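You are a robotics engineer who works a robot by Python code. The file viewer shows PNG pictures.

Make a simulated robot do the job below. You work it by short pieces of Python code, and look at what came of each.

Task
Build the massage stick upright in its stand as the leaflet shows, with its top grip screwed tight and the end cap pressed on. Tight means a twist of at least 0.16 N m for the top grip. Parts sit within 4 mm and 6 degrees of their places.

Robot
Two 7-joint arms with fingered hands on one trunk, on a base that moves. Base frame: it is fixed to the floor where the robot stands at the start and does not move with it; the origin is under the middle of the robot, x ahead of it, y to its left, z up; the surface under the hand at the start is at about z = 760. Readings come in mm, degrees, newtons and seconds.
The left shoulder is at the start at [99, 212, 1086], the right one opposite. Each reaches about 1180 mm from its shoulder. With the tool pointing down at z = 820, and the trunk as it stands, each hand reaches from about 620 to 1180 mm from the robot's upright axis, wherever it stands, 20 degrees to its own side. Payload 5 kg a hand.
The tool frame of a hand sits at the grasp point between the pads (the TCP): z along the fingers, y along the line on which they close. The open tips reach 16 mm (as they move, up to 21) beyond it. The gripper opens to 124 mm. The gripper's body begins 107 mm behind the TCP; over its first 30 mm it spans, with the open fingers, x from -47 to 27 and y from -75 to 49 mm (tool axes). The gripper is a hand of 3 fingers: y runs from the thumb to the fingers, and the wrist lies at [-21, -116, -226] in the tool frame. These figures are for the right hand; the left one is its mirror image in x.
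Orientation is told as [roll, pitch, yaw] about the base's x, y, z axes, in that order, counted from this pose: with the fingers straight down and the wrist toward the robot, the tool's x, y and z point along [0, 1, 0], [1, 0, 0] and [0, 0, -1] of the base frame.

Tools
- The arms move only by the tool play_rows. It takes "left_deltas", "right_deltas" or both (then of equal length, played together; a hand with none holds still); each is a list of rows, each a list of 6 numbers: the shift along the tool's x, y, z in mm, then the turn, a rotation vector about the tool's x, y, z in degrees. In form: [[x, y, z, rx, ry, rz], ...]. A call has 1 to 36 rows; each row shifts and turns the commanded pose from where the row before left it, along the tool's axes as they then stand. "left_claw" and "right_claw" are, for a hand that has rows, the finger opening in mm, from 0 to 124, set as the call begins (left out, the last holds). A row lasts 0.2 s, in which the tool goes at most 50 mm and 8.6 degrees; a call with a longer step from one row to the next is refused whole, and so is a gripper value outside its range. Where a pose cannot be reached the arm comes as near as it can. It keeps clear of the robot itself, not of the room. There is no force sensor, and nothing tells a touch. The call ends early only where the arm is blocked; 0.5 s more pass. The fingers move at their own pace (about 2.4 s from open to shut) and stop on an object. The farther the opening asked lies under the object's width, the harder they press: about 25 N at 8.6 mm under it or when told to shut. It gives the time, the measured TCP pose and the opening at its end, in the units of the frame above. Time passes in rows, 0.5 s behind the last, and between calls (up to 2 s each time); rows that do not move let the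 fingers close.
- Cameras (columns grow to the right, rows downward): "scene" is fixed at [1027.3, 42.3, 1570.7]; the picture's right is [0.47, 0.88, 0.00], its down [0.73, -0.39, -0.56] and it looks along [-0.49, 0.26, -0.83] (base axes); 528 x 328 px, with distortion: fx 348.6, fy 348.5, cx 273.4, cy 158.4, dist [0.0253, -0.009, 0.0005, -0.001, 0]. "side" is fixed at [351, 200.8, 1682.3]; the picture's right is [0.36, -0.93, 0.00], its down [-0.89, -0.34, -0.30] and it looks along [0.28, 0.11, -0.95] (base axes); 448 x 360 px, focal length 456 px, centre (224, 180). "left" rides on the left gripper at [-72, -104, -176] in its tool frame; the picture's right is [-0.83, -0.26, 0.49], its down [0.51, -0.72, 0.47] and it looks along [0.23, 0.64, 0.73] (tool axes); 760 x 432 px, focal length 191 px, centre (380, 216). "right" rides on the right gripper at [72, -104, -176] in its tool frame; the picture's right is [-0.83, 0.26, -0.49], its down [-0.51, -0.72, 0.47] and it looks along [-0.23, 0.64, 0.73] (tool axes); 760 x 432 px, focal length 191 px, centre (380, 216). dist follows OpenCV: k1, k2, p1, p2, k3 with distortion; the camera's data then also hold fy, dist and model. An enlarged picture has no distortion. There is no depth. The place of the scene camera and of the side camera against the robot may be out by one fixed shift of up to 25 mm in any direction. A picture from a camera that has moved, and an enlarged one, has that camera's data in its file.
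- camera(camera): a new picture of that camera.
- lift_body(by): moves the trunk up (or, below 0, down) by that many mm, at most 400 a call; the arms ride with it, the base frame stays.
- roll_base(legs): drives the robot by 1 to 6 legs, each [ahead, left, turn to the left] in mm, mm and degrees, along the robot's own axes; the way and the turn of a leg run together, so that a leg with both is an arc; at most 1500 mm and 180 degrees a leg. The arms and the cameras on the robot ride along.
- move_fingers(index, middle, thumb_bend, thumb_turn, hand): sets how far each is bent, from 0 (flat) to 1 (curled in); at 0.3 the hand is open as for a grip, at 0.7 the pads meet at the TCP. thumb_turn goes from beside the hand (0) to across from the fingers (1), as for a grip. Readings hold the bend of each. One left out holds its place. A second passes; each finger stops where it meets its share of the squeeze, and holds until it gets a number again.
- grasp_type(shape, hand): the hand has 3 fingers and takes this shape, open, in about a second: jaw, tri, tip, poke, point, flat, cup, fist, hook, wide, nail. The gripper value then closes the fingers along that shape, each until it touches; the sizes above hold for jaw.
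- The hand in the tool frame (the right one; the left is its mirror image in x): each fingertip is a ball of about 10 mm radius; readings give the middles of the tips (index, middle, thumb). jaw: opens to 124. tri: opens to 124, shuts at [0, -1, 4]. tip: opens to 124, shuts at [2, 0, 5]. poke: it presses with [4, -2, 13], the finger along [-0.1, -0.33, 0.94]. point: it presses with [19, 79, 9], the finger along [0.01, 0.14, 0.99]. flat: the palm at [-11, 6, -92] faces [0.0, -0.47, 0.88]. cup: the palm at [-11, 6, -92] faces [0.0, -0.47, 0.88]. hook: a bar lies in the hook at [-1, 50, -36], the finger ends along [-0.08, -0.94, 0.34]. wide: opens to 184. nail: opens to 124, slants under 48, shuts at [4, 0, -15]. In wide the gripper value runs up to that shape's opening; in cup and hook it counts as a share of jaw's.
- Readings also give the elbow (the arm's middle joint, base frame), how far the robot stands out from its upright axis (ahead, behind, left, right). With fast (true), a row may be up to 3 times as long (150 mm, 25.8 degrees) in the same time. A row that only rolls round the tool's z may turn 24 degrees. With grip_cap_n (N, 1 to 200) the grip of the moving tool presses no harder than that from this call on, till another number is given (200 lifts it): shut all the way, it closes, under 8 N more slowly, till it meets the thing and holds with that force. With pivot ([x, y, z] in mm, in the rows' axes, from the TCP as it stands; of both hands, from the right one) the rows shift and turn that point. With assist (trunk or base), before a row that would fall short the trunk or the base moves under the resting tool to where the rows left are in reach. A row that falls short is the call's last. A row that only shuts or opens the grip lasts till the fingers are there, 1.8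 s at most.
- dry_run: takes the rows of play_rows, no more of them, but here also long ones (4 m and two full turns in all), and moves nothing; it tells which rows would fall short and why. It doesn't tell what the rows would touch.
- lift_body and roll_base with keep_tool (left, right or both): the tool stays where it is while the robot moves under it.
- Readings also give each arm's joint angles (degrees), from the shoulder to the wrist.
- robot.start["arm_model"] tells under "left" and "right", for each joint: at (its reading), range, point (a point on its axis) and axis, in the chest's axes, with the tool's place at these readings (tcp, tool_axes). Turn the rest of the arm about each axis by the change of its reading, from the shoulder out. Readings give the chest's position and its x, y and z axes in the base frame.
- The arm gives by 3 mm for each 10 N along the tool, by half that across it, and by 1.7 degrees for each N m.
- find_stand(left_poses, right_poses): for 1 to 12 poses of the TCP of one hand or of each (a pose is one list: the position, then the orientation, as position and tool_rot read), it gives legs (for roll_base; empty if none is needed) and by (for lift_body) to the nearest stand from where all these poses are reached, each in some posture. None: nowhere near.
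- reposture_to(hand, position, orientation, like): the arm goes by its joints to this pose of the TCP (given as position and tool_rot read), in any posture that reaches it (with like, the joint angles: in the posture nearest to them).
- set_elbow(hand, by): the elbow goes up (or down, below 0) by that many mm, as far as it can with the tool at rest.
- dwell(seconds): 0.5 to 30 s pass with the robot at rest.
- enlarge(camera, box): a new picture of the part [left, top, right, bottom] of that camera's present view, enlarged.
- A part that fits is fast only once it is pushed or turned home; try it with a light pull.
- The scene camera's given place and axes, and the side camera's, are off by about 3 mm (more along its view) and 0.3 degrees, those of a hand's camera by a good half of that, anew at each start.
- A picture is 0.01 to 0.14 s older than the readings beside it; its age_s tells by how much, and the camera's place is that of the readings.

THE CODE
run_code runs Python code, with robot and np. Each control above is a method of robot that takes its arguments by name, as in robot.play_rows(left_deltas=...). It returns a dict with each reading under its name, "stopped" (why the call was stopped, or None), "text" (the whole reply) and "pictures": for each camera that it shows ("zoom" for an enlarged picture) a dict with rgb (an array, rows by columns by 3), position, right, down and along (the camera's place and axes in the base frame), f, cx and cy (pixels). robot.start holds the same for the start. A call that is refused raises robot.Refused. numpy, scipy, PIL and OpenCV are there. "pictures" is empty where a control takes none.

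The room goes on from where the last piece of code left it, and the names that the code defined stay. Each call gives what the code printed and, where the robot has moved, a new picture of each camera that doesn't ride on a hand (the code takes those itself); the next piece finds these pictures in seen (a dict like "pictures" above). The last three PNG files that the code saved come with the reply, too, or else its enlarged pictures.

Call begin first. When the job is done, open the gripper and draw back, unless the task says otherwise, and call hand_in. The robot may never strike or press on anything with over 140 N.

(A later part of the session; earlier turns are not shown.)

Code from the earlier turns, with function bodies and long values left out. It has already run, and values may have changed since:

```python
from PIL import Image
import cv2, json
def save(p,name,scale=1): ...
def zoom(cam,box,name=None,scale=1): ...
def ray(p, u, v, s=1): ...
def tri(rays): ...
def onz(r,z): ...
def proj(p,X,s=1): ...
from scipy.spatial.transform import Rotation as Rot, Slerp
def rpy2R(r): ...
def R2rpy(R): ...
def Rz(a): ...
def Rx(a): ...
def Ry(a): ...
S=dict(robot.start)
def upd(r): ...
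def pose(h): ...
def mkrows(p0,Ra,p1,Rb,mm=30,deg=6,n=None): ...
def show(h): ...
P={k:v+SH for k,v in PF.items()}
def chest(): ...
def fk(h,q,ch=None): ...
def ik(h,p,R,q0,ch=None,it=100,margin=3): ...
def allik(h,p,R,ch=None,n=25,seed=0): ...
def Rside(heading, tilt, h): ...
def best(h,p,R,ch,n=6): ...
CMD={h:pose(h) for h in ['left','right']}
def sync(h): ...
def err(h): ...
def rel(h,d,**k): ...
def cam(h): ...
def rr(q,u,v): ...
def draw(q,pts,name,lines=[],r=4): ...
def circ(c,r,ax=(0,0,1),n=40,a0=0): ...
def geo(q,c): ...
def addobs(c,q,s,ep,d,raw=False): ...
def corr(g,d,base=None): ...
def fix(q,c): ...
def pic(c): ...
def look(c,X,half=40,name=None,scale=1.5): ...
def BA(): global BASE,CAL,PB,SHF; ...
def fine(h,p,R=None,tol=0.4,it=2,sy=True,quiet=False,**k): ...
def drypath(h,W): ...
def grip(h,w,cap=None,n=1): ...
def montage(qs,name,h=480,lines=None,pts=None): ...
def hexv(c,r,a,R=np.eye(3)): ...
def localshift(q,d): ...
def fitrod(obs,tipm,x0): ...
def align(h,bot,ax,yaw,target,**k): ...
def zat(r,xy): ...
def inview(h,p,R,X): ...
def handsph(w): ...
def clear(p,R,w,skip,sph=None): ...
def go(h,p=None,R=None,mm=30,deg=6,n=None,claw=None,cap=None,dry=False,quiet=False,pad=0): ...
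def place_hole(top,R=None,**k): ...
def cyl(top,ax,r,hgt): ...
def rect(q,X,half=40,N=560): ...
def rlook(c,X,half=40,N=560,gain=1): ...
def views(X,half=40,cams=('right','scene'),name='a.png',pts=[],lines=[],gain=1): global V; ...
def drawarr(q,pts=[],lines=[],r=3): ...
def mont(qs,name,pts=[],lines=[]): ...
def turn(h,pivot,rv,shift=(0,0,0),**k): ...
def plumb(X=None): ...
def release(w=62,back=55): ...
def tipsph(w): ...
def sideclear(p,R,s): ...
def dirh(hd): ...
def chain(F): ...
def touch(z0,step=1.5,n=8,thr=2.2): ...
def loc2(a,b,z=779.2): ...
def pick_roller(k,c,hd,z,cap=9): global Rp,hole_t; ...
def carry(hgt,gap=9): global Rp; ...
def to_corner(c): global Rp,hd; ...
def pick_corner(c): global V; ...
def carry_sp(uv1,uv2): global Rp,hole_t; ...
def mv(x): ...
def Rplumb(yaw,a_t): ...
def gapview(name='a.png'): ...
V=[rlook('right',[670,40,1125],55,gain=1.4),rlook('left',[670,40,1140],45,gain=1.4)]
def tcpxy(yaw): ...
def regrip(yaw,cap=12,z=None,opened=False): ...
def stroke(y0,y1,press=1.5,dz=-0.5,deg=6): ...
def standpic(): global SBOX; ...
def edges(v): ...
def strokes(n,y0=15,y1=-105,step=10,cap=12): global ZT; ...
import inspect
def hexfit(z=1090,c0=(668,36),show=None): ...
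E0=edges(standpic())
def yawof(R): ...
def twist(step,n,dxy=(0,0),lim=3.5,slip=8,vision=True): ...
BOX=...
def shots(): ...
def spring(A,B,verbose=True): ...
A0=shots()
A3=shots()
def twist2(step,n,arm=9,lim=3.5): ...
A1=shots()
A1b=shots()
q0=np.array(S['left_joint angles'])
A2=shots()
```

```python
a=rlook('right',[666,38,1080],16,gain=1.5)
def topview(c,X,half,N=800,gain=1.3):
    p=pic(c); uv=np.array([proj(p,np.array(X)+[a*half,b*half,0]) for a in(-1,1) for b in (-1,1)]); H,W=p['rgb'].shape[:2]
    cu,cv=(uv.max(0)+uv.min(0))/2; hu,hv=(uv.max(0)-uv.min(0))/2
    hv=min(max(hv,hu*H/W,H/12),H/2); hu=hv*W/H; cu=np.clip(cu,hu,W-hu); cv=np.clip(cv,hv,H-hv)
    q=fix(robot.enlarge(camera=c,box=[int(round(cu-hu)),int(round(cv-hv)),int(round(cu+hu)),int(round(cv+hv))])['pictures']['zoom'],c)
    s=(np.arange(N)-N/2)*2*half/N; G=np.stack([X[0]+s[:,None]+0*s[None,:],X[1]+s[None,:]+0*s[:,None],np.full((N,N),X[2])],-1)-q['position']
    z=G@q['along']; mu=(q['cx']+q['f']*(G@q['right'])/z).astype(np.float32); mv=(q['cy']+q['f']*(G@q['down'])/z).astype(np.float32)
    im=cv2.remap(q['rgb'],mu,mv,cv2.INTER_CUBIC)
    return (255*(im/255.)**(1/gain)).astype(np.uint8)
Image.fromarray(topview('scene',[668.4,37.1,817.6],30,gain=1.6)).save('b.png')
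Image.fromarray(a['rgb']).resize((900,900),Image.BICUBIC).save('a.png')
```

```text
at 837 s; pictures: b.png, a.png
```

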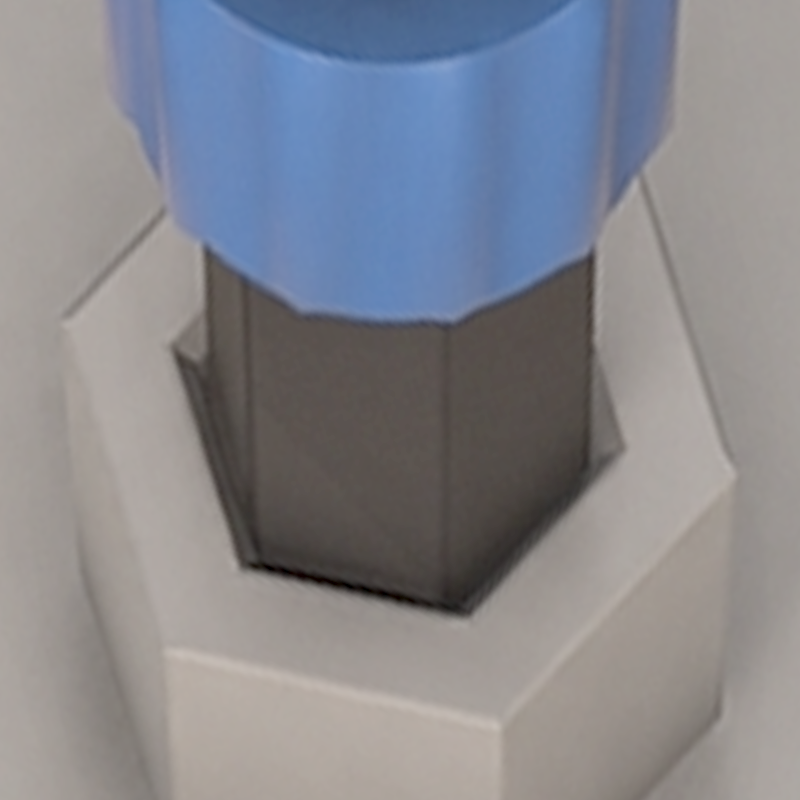

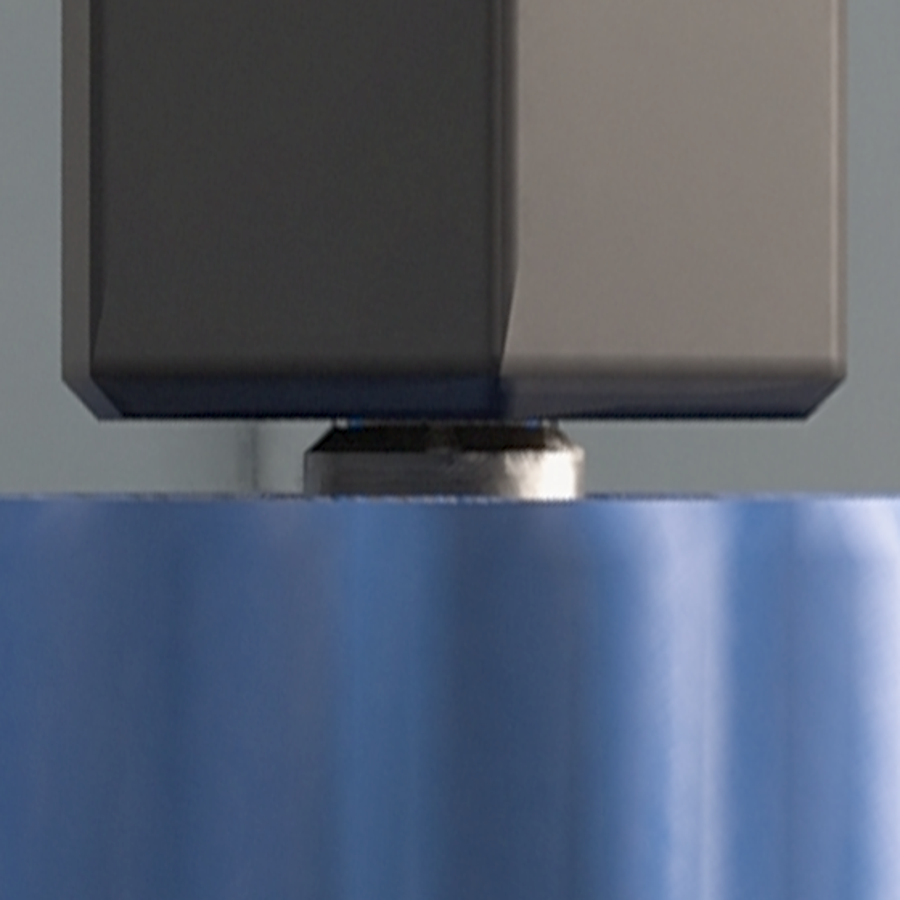

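```python
def bothex():
    im=topview('scene',[668.4,37.1,817.6],30,gain=1.6); g=cv2.GaussianBlur(im.astype(np.float32),(0,0),2)[340:420].mean(0).mean(1)
    pr=np.abs(np.gradient(g)); i1=420+int(np.argmax(pr[420:520])); l=180+int(np.argmax(pr[180:235])); r=560+int(np.argmax(pr[560:630]))
    return im,(l,i1,r)
go('left',[668.0,37.0,1139],rpy2R([0,0,2]),quiet=True)
grip('left',0,cap=8,n=9); print(hexfit(),bothex()[1])
ims=[bothex()[0]]
for i in range(3):
    p,R=CMD['left']; go('left',p,Rz(2)@R,deg=2,quiet=True,pad=2)
    hf=hexfit(); im,b=bothex(); print(S['left_tool_rot'],hf,b,S['left_fingertips'][2])
    if hf[1]>=37.5: break
ims.append(im)
Image.fromarray(np.concatenate([x[200:700,100:700] for x in ims],1)).save('a.png')
```

```text
left w 20.4 tips [[-2.3, 18.5, 5.2], [13.1, -2.7, -71.3], [-0.3, -23.2, 4.3]] p [669.2, 37.2, 1138.7] [-0.2, 0.3, 1.9]
(-2.5, 33.0) (180, 441, 592)
[-0.3, 0.2, 4.4] (-3.1, 33.5) (180, 445, 594) [-0.3, -23.2, 4.3]
[-0.3, 0.2, 5.9] (-3.3, 34.5) (180, 448, 595) [-0.3, -23.2, 4.3]
[-0.3, 0.2, 7.8] (-3.2, 36.0) (207, 456, 600) [0.4, -21.7, 3.4]
at 844 s; pictures: scene, side, a.png
```

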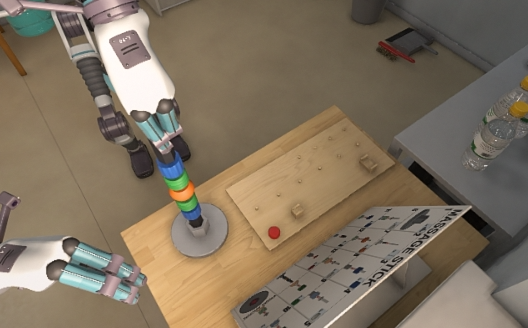

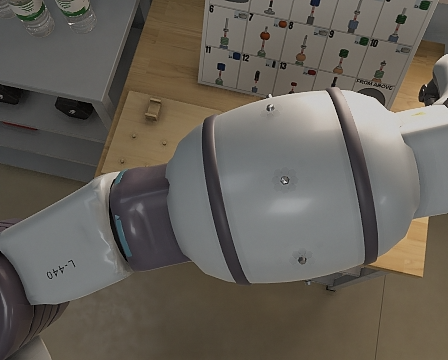

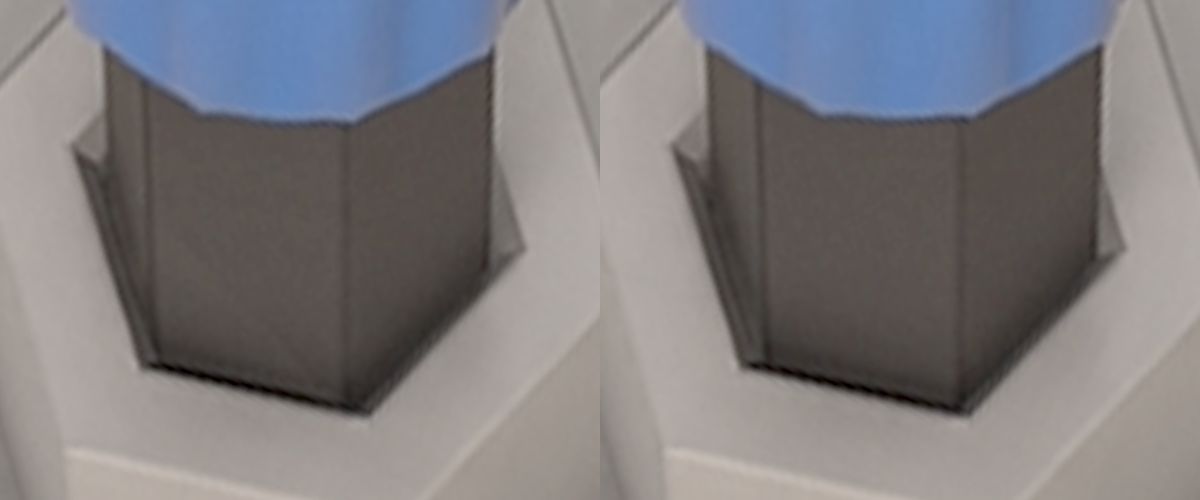

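```python
p,R=CMD['left']; go('left',p+[1.5,0,0],Rz(1.5)@R,deg=2,quiet=True,pad=2); print(hexfit(),bothex()[1])
grip('left',46,n=3); print(hexfit(),bothex()[1])
p,R=CMD['left']; go('left',p+[0,0,90],mm=12)
p,R=CMD['right']; go('right',p+[0,0,88],mm=15); print(pic('right')['position'])
go('left',[690,150,1200],Rside(-60,30,'left'),mm=25)
views([668,37,1160],25,name='a.png',gain=1.4,pts=[[668.4,37.1,1160.5]])
views([762,190,780],30,cams=('side','scene','left'),name='b.png',gain=1.3,pts=[P['cap']])
```

```text
(-0.9, 38.5) (185, 460, 597)
left w 48.3 tips [[-1.0, 33.0, 4.4], [13.2, -3.4, -56.5], [0.3, -34.6, 2.9]] p [670.1, 35.9, 1139.0] [-0.3, 0.0, 9.3]
(-2.8, 39.0) (180, 463, 598)
left at [669.6, 36.3, 1228.6] [-0.3, 0.1, 9.3] w 48.3 err [ 0.1 -0.7 -0.4] [-0.31  0.05 -0.2 ] q [155  23 -89  76  80 -91  61]
right at [826.5, -87.2, 1135.2] [0.1, -50.0, 50.0] w 20.7 err [ 1.7 -2.5 -0.7] [-0.04 -0.05  0.02] q [118  36 -61  70 118 -31 -40]
[ 641.3  -193.34 1168.68]
left at [689.9, 149.7, 1201.0] [-30.3, 0.3, 29.8] w 48.3 err [-0.1 -0.3  1. ] [-0.41  0.11 -0.2 ] q [147  43 -84  92  74 -77  91]
mm/px 0.08928571428571429
mm/px 0.10714285714285714
at 852 s; pictures: scene, side, a.png, b.png
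```

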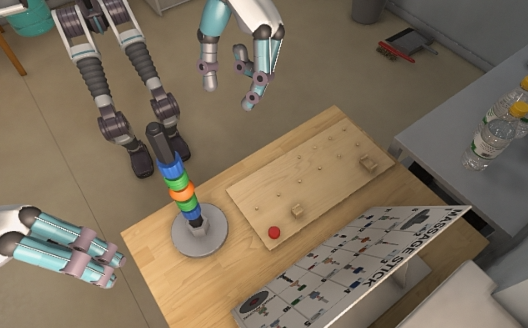

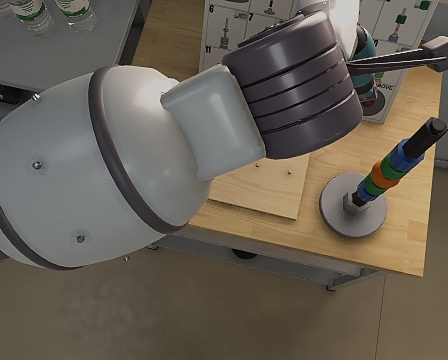

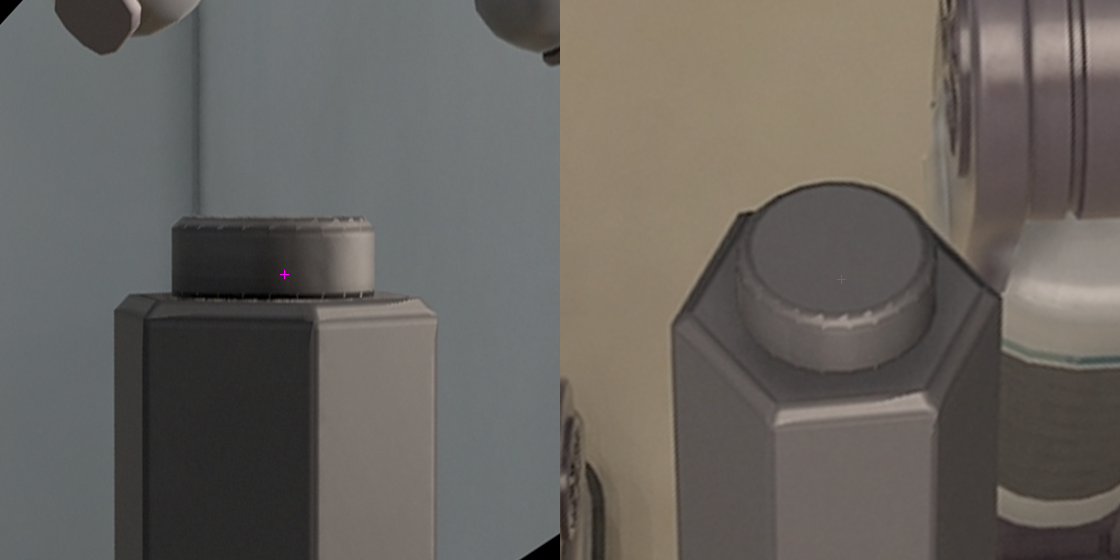

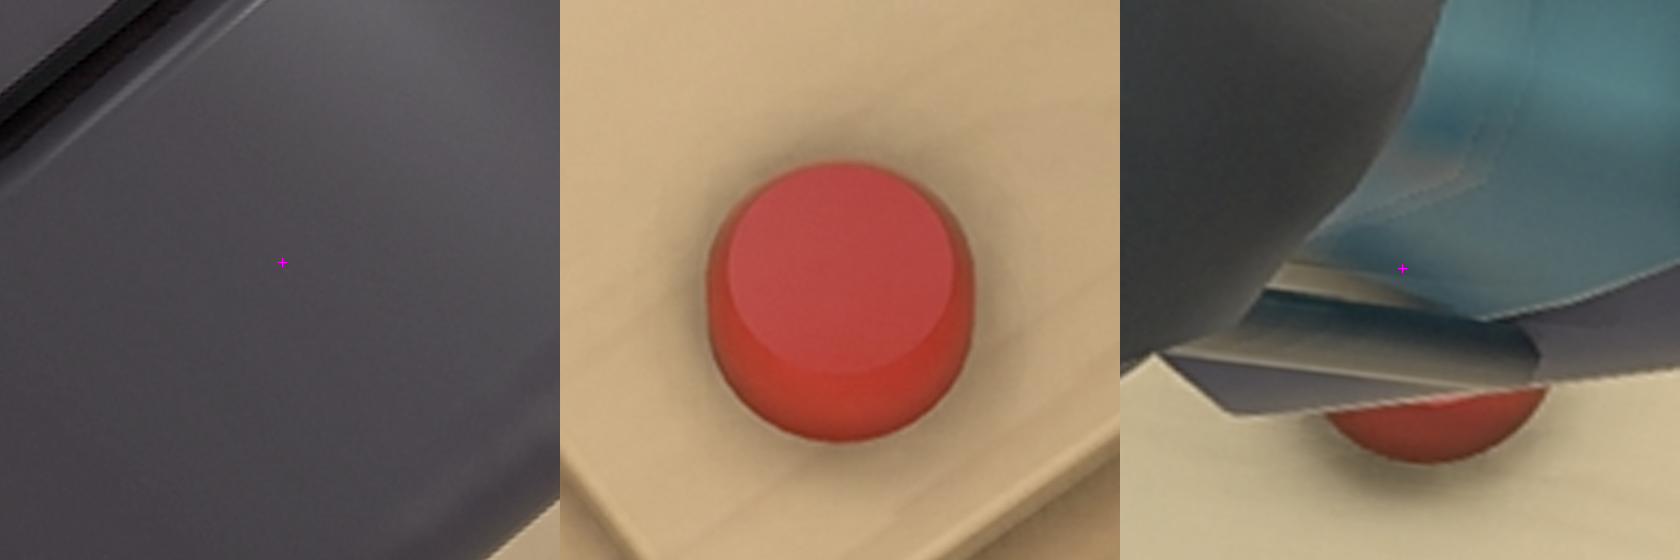

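```python
Rc=Rside(-60,30,'left')
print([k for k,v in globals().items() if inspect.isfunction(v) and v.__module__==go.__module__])
drypath('left',[(np.array([740,200,1050.]),Rc),(np.array([762,190,830.]),Rc),(np.array([762,190,787.]),Rc)])
go('left',[740,200,1050],Rc,mm=30,quiet=True)
go('left',[761,189,830],Rc,mm=25)
views([762,190,790],45,cams=('right','scene','left'),name='b.png',gain=1.3,pts=[P['cap']])
```

```text
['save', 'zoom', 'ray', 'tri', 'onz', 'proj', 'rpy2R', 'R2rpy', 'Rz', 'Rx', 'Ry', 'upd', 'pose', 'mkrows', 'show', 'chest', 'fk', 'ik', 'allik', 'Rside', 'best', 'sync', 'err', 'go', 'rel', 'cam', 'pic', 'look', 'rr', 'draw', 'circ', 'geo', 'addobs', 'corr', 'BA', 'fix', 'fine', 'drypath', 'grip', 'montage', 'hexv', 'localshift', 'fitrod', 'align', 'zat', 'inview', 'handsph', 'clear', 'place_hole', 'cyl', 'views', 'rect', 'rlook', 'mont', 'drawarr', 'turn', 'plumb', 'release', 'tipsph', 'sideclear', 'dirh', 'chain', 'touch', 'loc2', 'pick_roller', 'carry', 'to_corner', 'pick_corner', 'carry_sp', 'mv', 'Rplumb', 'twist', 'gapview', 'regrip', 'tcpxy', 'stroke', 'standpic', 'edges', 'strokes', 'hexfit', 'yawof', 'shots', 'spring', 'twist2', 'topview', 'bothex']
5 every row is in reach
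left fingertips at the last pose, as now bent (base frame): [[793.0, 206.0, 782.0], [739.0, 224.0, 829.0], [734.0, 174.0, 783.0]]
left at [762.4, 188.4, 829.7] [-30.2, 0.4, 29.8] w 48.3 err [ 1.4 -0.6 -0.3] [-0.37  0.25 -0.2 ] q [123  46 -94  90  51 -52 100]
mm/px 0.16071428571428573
at 856 s; pictures: scene, side, b.png
```

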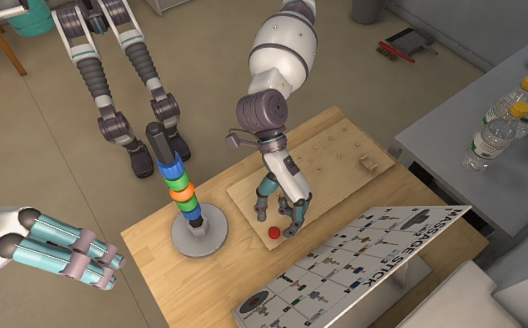

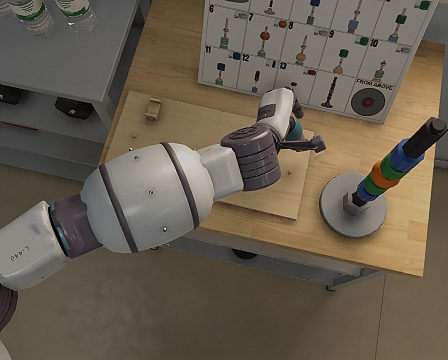

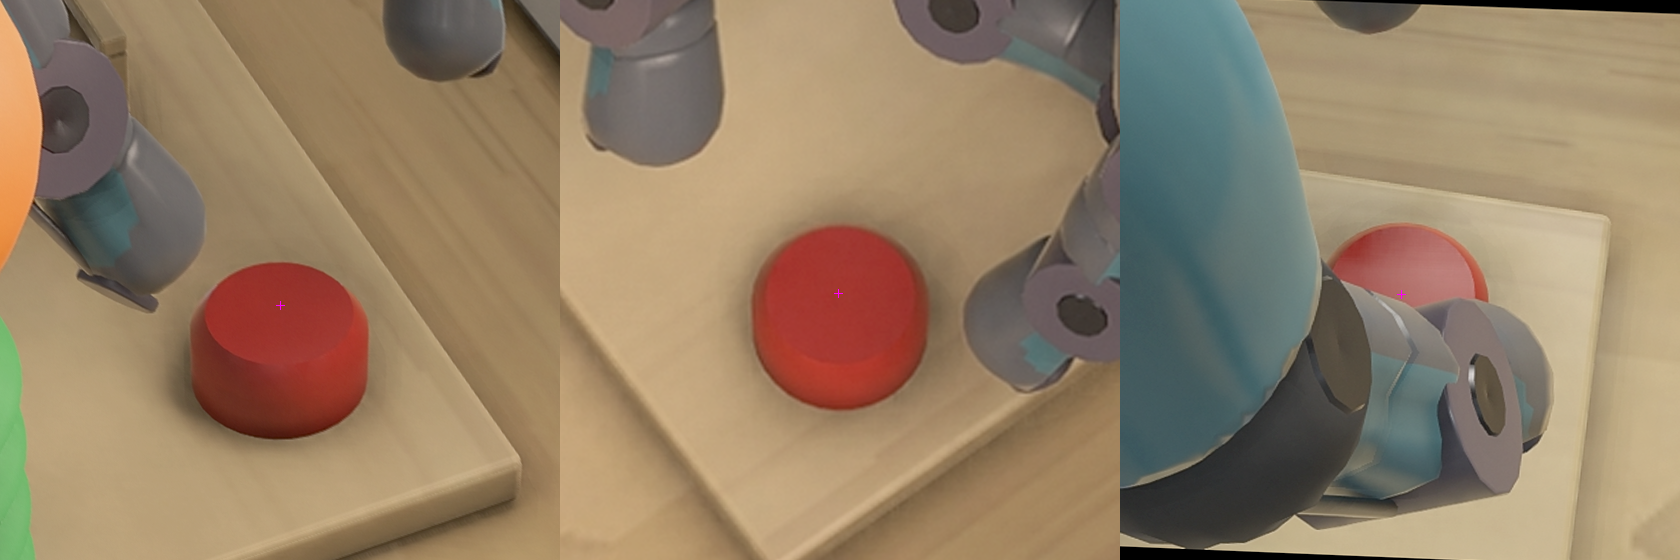

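```python
Rc=rpy2R([0,0,-60])
drypath('left',[(np.array([755,195,860.]),Rc),(np.array([762,190,787.]),Rc),(np.array([720,170,1200.]),Rc),(np.array([668,37,1200.]),Rc)])
go('left',[755,195,860],Rc,mm=20,deg=6,quiet=True)
go('left',[761,189.5,805],Rc,mm=12)
views([762,190,790],45,cams=('right','scene','left'),name='b.png',gain=1.3,pts=[P['cap']])
```

```text
9 every row is in reach
left fingertips at the last pose, as now bent (base frame): [[681.0, 6.0, 1194.0], [675.0, 44.0, 1256.0], [649.0, 64.0, 1196.0]]
left at [761.2, 186.6, 804.2] [-0.3, -0.2, -59.9] w 48.7 err [ 0.2 -2.9 -0.8] [-0.32  0.16  0.1 ] q [120  35 -86  61 109 -58 -42]
mm/px 0.16071428571428573
at 861 s; pictures: scene, side, b.png
```

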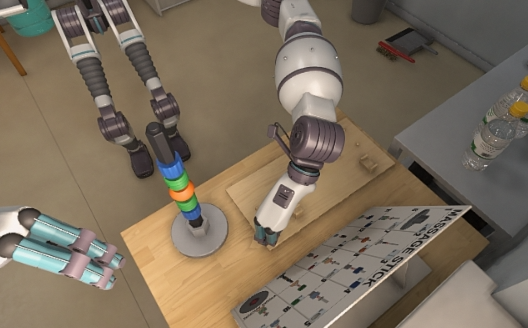

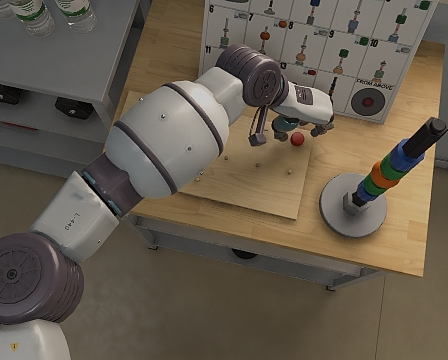

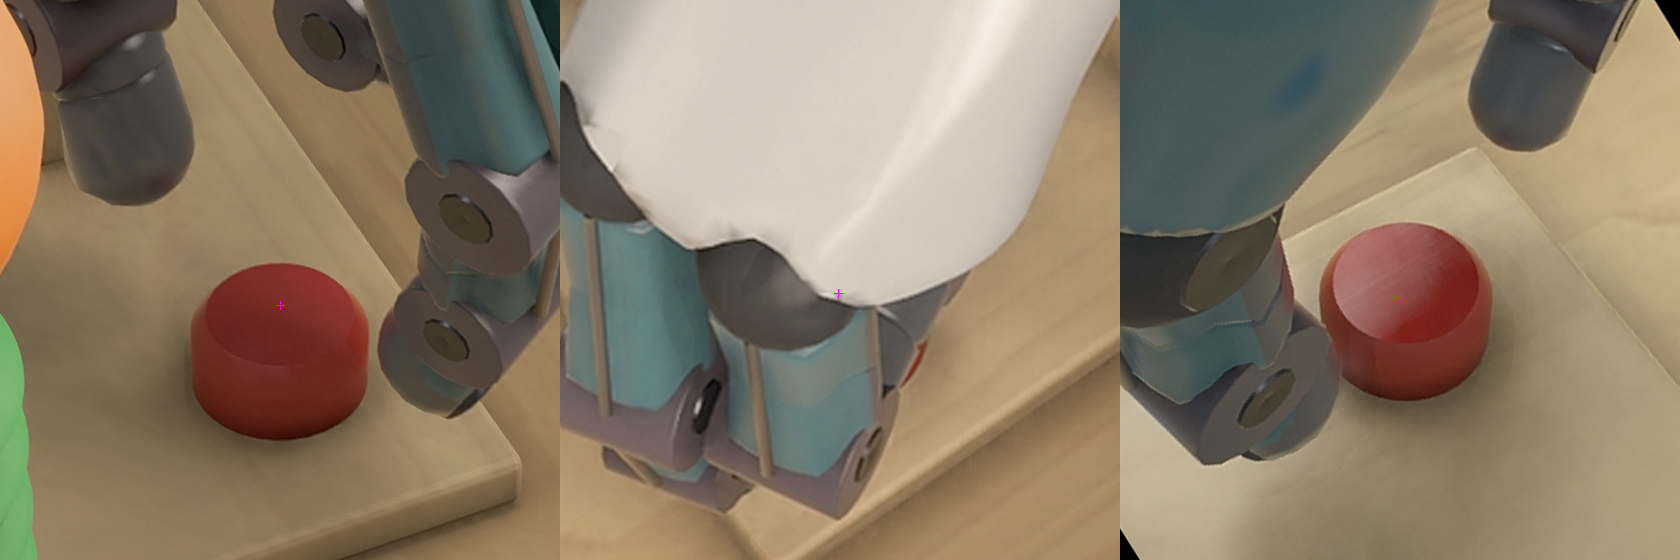

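```python
c=onz(rr(V[2],287,282),783.3); p,R=pose('left'); print(c, R.T@(c-p), onz(rr(V[0],281,314),783.3))
G=np.r_[c[:2],791]-Rc@np.array([-1.0,-0.5,0])
fine('left',G,Rc,mm=5,it=1)
p,R=pose('left'); T=[p+R@np.array(t) for t in S['left_fingertips']]
views([762,190,782],45,cams=('right','side','left'),name='b.png',gain=1.3,pts=[c,T[0],T[2]])
```

```text
[765.2  187.27 783.3 ] [ 3.9   1.36 20.88] [761.88 189.09 783.3 ]
left at [768.5 187.3 791.1] [-0.2, -0.2, -59.8] w 48.7 off [ 2.19 -0.03  0.1 ] q [119  34 -86  59 109 -58 -43]
mm/px 0.16071428571428573
at 862 s; pictures: scene, side, b.png
```

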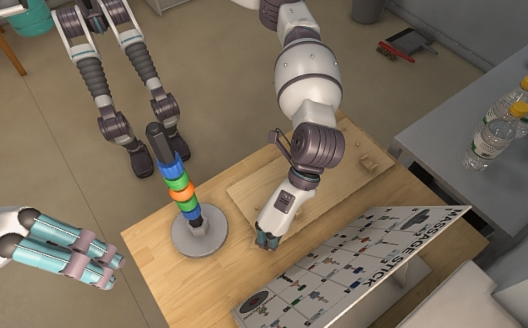

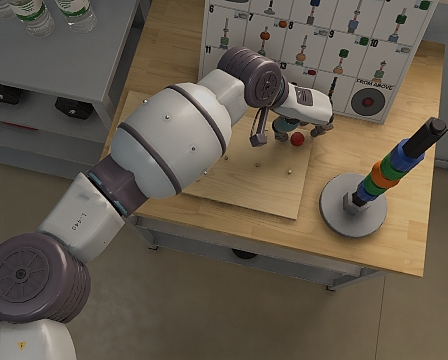

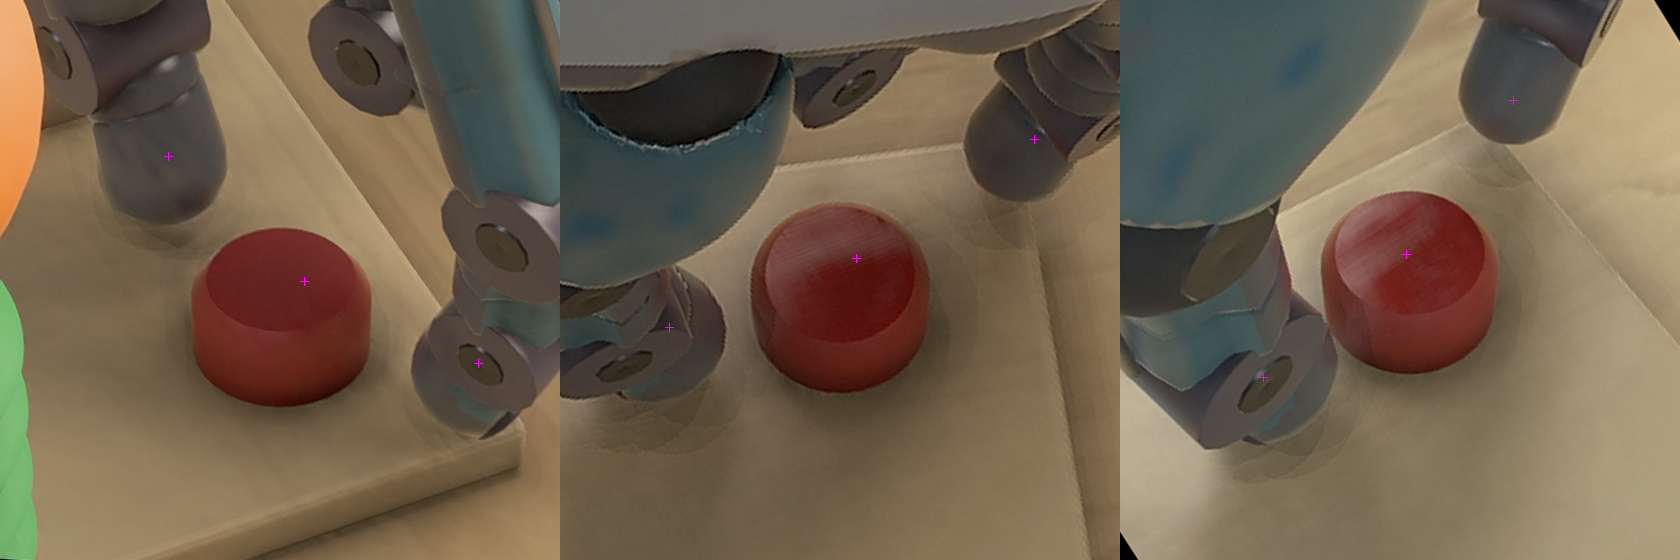

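```python
p,R=CMD['left']; go('left',p+[-3.6,0.3,-2],mm=3)
for i in range(3):
    p,R=CMD['left']; go('left',p+[0,0,-1.3],mm=3,quiet=True,pad=1); print(S['left_position'],err('left')[0],S['left_fingertips'])
    if err('left')[0][2]>2.0: break
p,R=pose('left'); T=[p+R@np.array(t) for t in S['left_fingertips']]
views([762,190,782],45,cams=('right','side','left'),name='b.png',gain=1.3,pts=[T[0],T[2]])
```

```text
left at [763.6, 185.4, 788.7] [-0.1, -0.2, -59.8] w 48.7 err [ 0.89 -2.23 -0.3 ] [-0.22 -0.01  0.2 ] q [119  34 -86  60 109 -58 -42]
[764.9, 186.3, 787.5] [ 2.19 -1.33 -0.2 ] [[-1.0, 33.0, 4.4], [13.2, -3.4, -56.5], [0.3, -34.6, 2.9]]
[763.9, 186.0, 785.1] [ 1.19 -1.63 -1.3 ] [[-1.0, 33.0, 4.4], [13.2, -3.4, -56.5], [0.3, -34.6, 2.9]]
[763.9, 186.1, 785.0] [ 1.19 -1.53 -0.1 ] [[-1.0, 33.0, 4.4], [13.2, -3.4, -56.5], [0.3, -34.6, 2.9]]
mm/px 0.16071428571428573
at 865 s; pictures: scene, side, b.png
```

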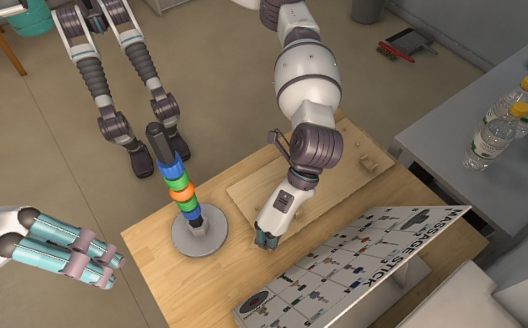

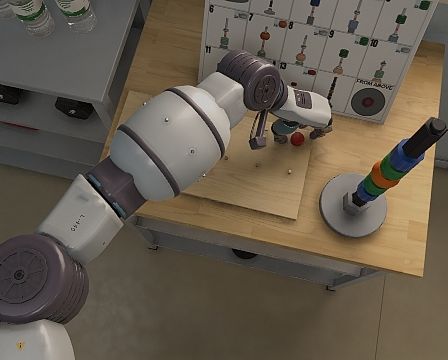

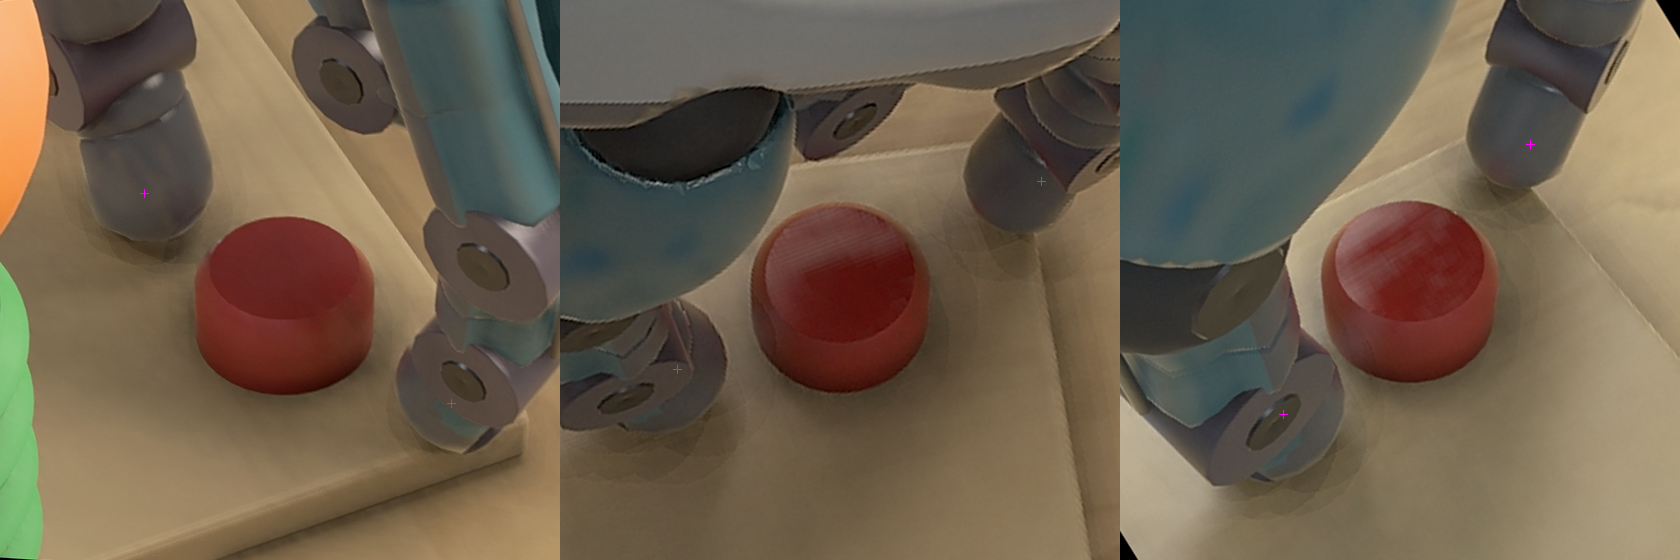

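```python
p,R=CMD['left']; go('left',p+R@np.array([-0.6,-1.0,-0.3]),mm=3,quiet=True)
grip('left',0,cap=6,n=6)
a=rlook('right',[762,190,782],35,gain=1.3)
p,R=CMD['left']; go('left',p+[0,0,10],mm=2.5,pad=2); print(S['left_fingertips'])
V=[rlook(c,[762,190,788],35,gain=1.3) for c in('right','left')]; mont([a]+V,'b.png')
```

```text
left w 23.6 tips [[-2.1, 22.3, 5.7], [11.5, -5.2, -64.5], [-0.2, -21.5, 3.0]] p [762.9, 185.9, 785.7] [-0.2, -0.5, -59.9]
left at [761.3, 186.9, 795.5] [0.0, -0.2, -59.9] w 23.7 err [-0.39 -1.3   0.1 ] [-0.17 -0.1   0.1 ] q [120  35 -87  61 110 -58 -42]
[[-2.1, 22.3, 5.7], [12.1, -2.8, -72.1], [-0.2, -21.5, 3.0]]
at 869 s; pictures: scene, side, b.png
```

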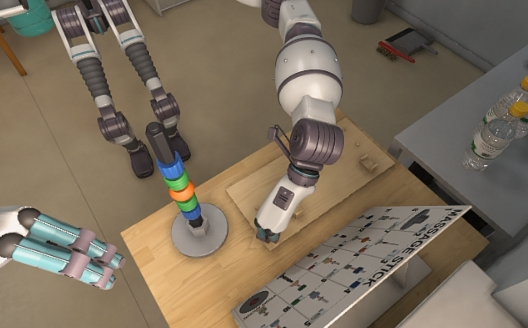

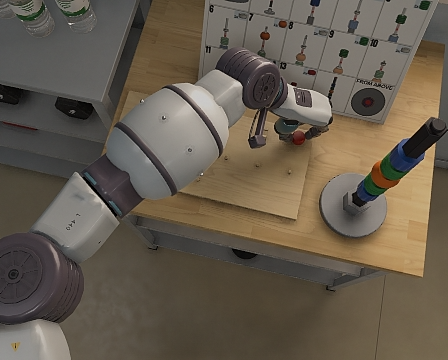

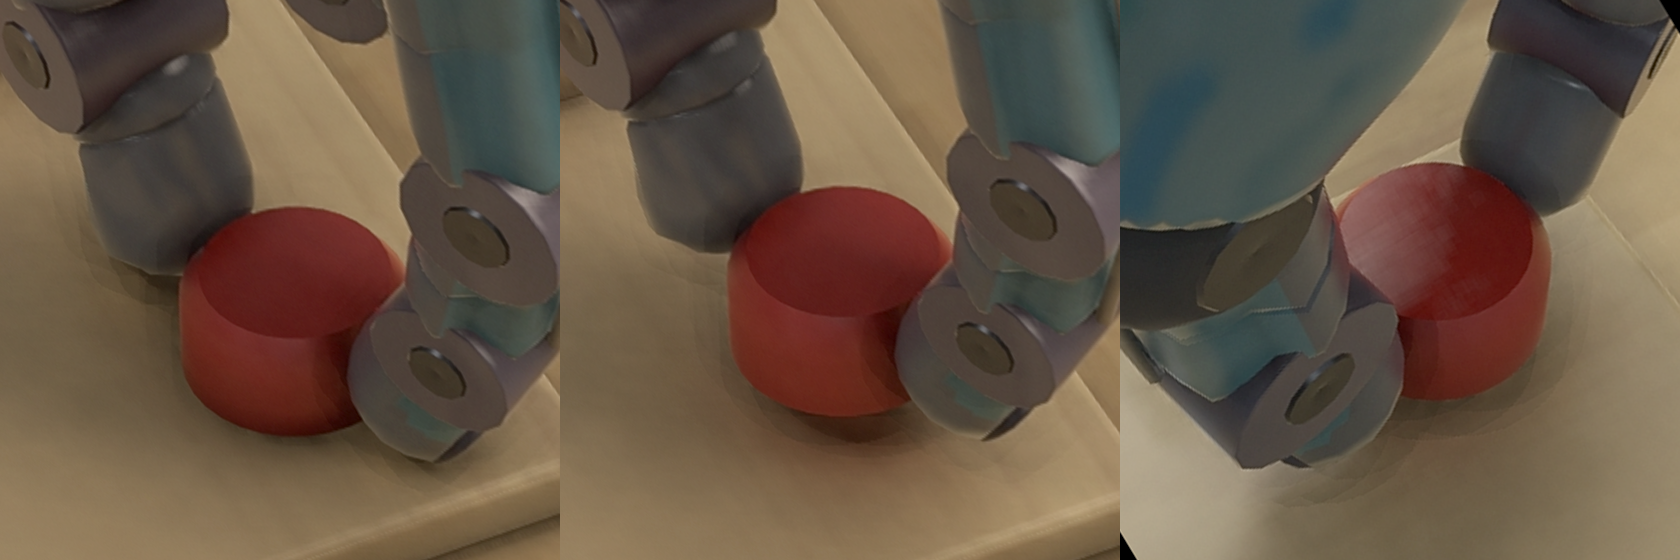

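```python
def handview():
    p,R=pose('left'); return robot.enlarge(camera='left',box=[330,235,456,307])['pictures']['zoom']['rgb']
def redstat(im):
    f=im.astype(float); m=(f[...,0]>1.7*f[...,1])&(f[...,0]>1.7*f[...,2])&(f[...,0]>50); ys,xs=np.nonzero(m)
    return m.sum(),round(xs.mean(),1),round(ys.mean(),1)
h0=handview(); p,R=CMD['left']; go('left',p+[0,0,8],mm=3,quiet=True); upd(robot.dwell(seconds=4)); h1=handview()
print(redstat(h0),redstat(h1),S['left_width'])
Image.fromarray(np.concatenate([h0,h1],1)).save('a.png')
```

```text
(np.int64(13804), np.float64(324.5), np.float64(122.1)) (np.int64(13971), np.float64(325.7), np.float64(122.5)) 23.7
at 874 s; pictures: scene, side, a.png
```

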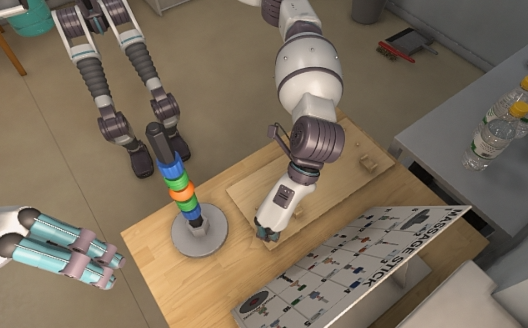

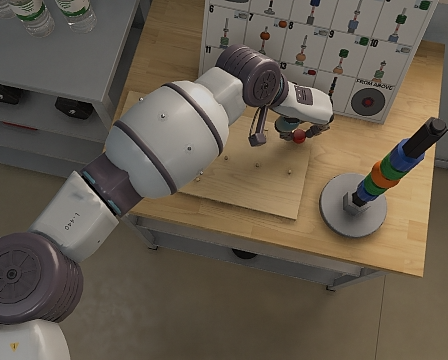

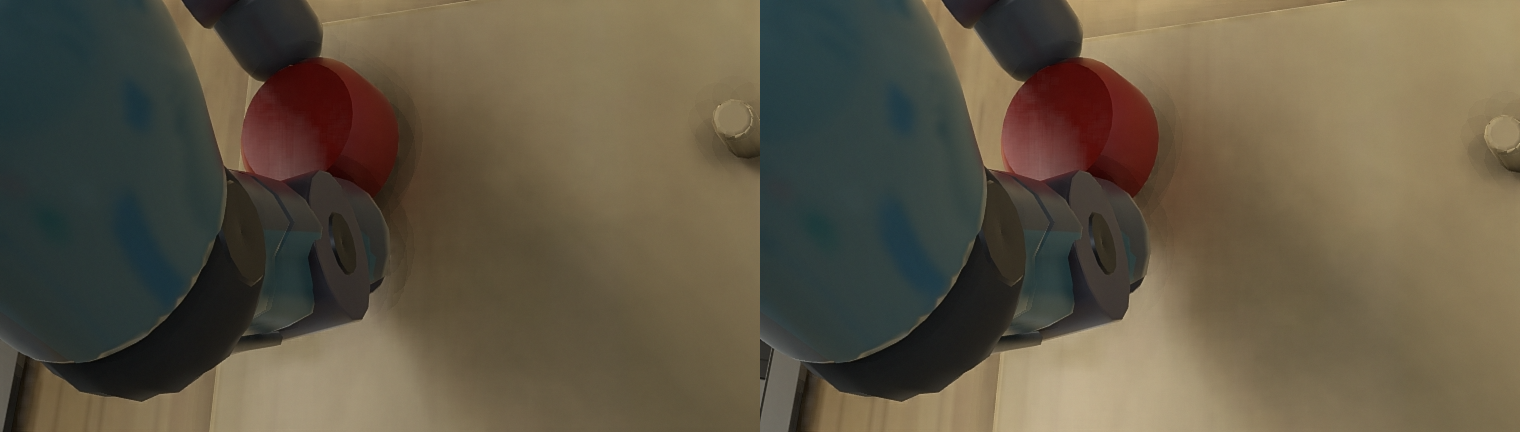

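```python
go('left',[740,180,1000],Rc,mm=15,quiet=True)
go('left',[715,150,1212],Rc,mm=15,quiet=True); print(redstat(handview()))
Rc=rpy2R([0,0,-72])
go('left',[668,37,1208],Rc,mm=12); print(redstat(handview()))
views([668,37,1180],35,name='a.png',gain=1.4)
```

```text
(np.int64(15454), np.float64(344.2), np.float64(127.5))
left at [669.2, 38.9, 1206.0] [0.1, 0.1, -72.3] w 23.0 err [ 1.2  1.9 -2. ] [ 0.13 -0.06 -0.3 ] q [146  24 -80  60 117 -83 -30]
(np.int64(21508), np.float64(412.8), np.float64(185.7))
mm/px 0.125
at 883 s; pictures: scene, side, a.png
```

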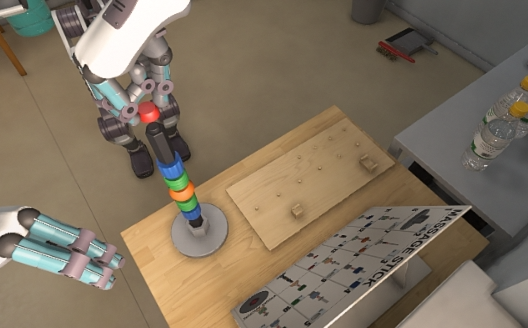

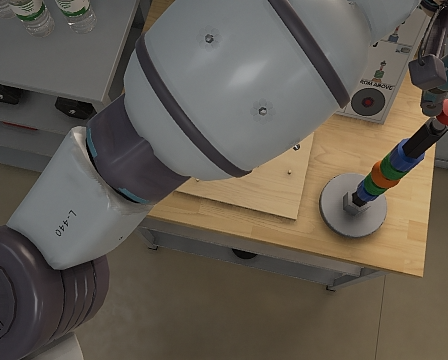

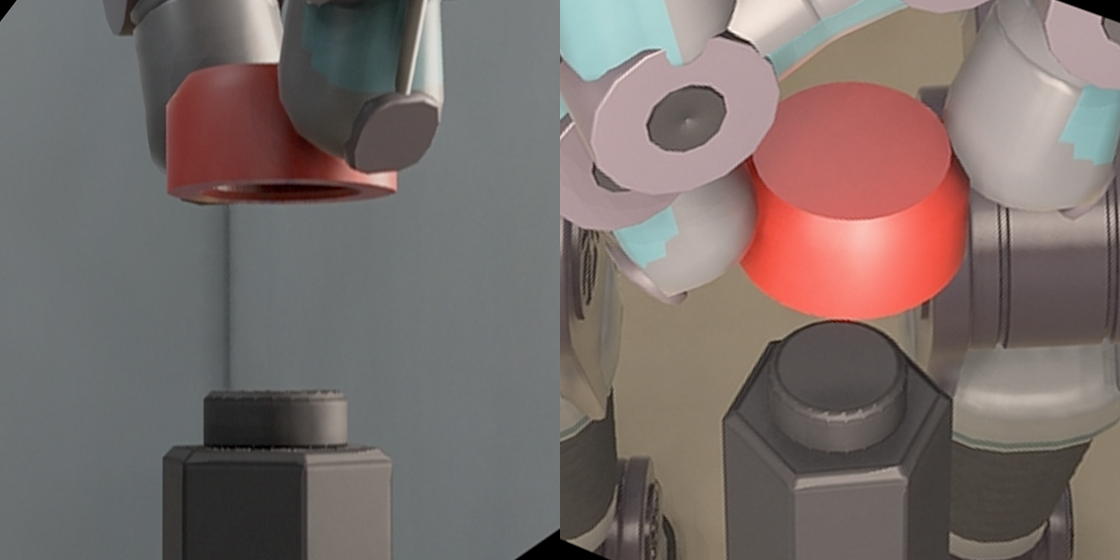

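```python
p,R=CMD['left']; go('left',p+[-1.1,-1.7,-21],mm=4,pad=2)
views([667.5,37,1168],28,name='a.png',gain=1.4)
```

```text
left at [669.4, 37.4, 1186.0] [0.1, 0.0, -72.3] w 24.2 err [ 2.5  2.1 -1. ] [ 0.03 -0.1  -0.3 ] q [145  26 -81  63 117 -81 -30]
mm/px 0.1
at 885 s; pictures: scene, side, a.png
```

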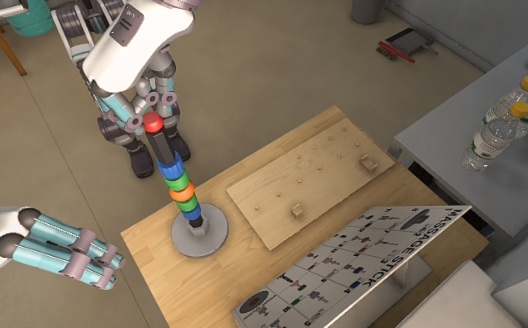

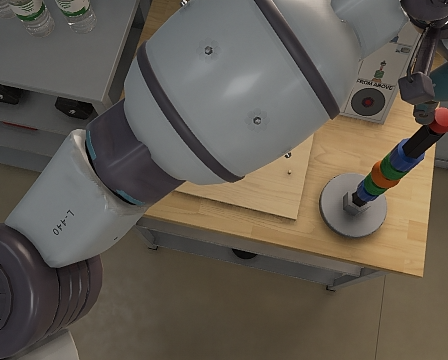

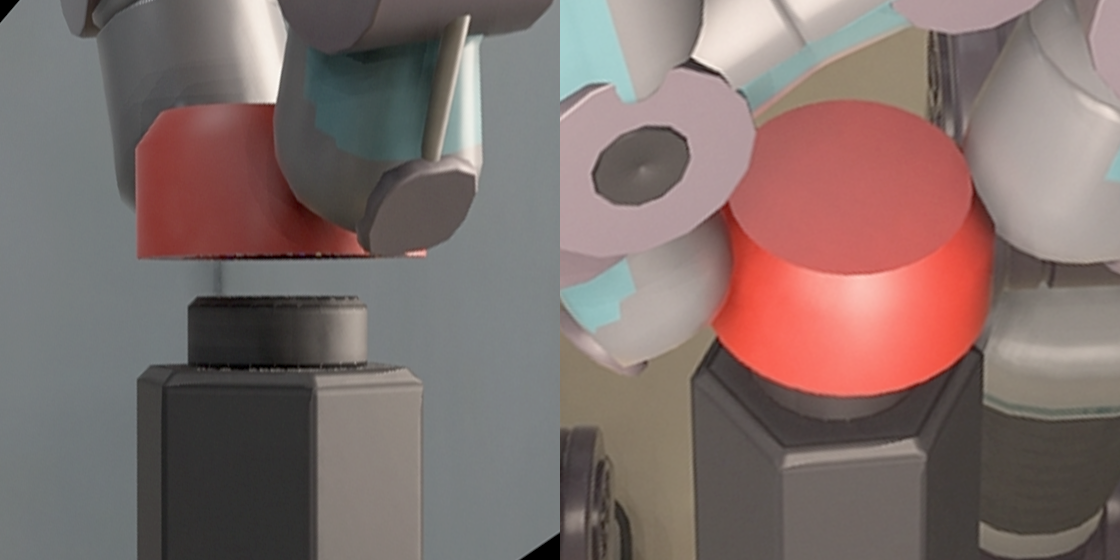

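```python
p,R=CMD['left']; go('left',p+[-0.4,-1.4,-3],mm=2,pad=2)
views([667.5,37,1168],28,name='a.png',gain=1.4)
```

```text
left at [668.5, 35.8, 1181.8] [0.0, 0.0, -72.1] w 24.2 err [ 2.   1.9 -2.2] [ 0.   0.  -0.1] q [144  26 -81  63 116 -80 -30]
mm/px 0.1
at 886 s; pictures: scene, side, a.png
```

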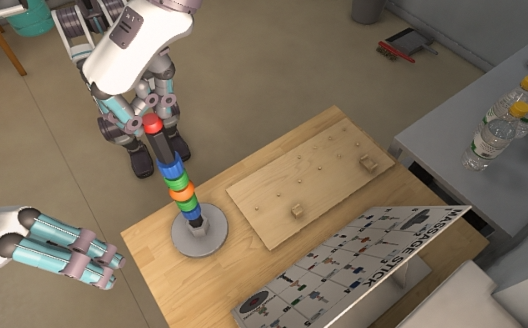

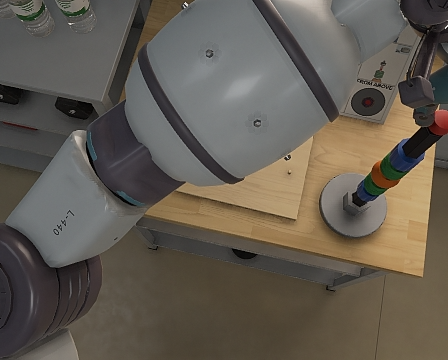

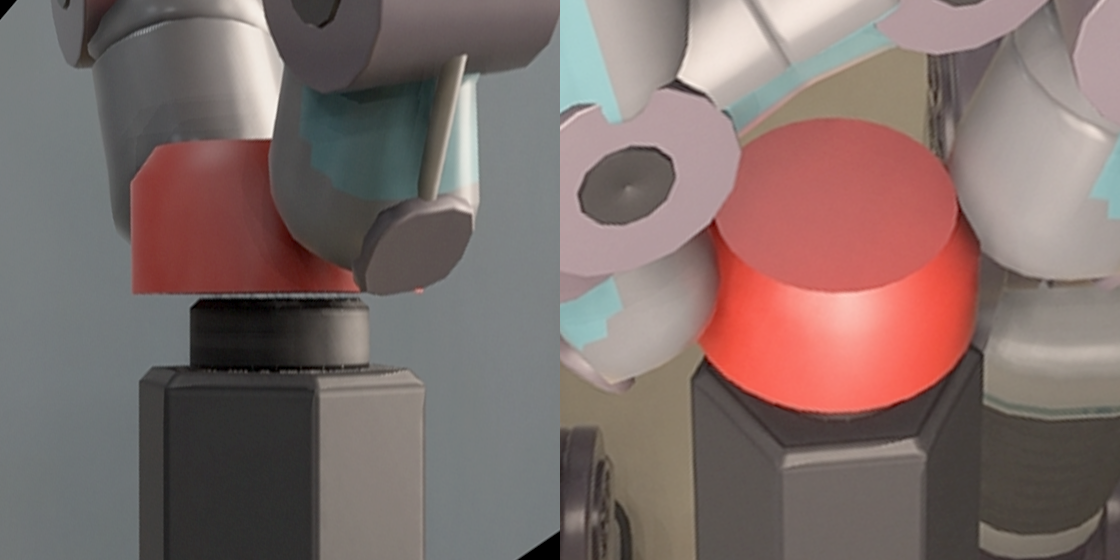

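```python
W=[]
for i in range(2):
    p,R=CMD['left']; go('left',p+[0.1,0,-2.5],mm=1.3,pad=2); print(S['left_fingertips'])
    W.append(rlook('right',[667.5,37,1168],28,gain=1.4))
W.append(rlook('scene',[667.5,37,1168],28,gain=1.4)); mont(W,'a.png')
```

```text
left at [668.9, 35.5, 1179.8] [0.0, 0.0, -72.1] w 24.2 err [ 2.3  1.6 -1.7] [ 0.   0.  -0.1] q [144  26 -81  63 116 -80 -30]
[[-1.9, 22.3, 5.1], [12.1, -2.8, -72.1], [-0.5, -22.5, 2.5]]
left at [669.3, 35.7, 1176.6] [0.1, 0.0, -72.2] w 24.2 err [ 2.6  1.8 -2.4] [ 0.03 -0.1  -0.2 ] q [144  26 -81  64 116 -80 -29]
[[-1.9, 22.3, 5.1], [12.1, -2.8, -72.1], [-0.5, -22.5, 2.5]]
at 888 s; pictures: scene, side, a.png
```

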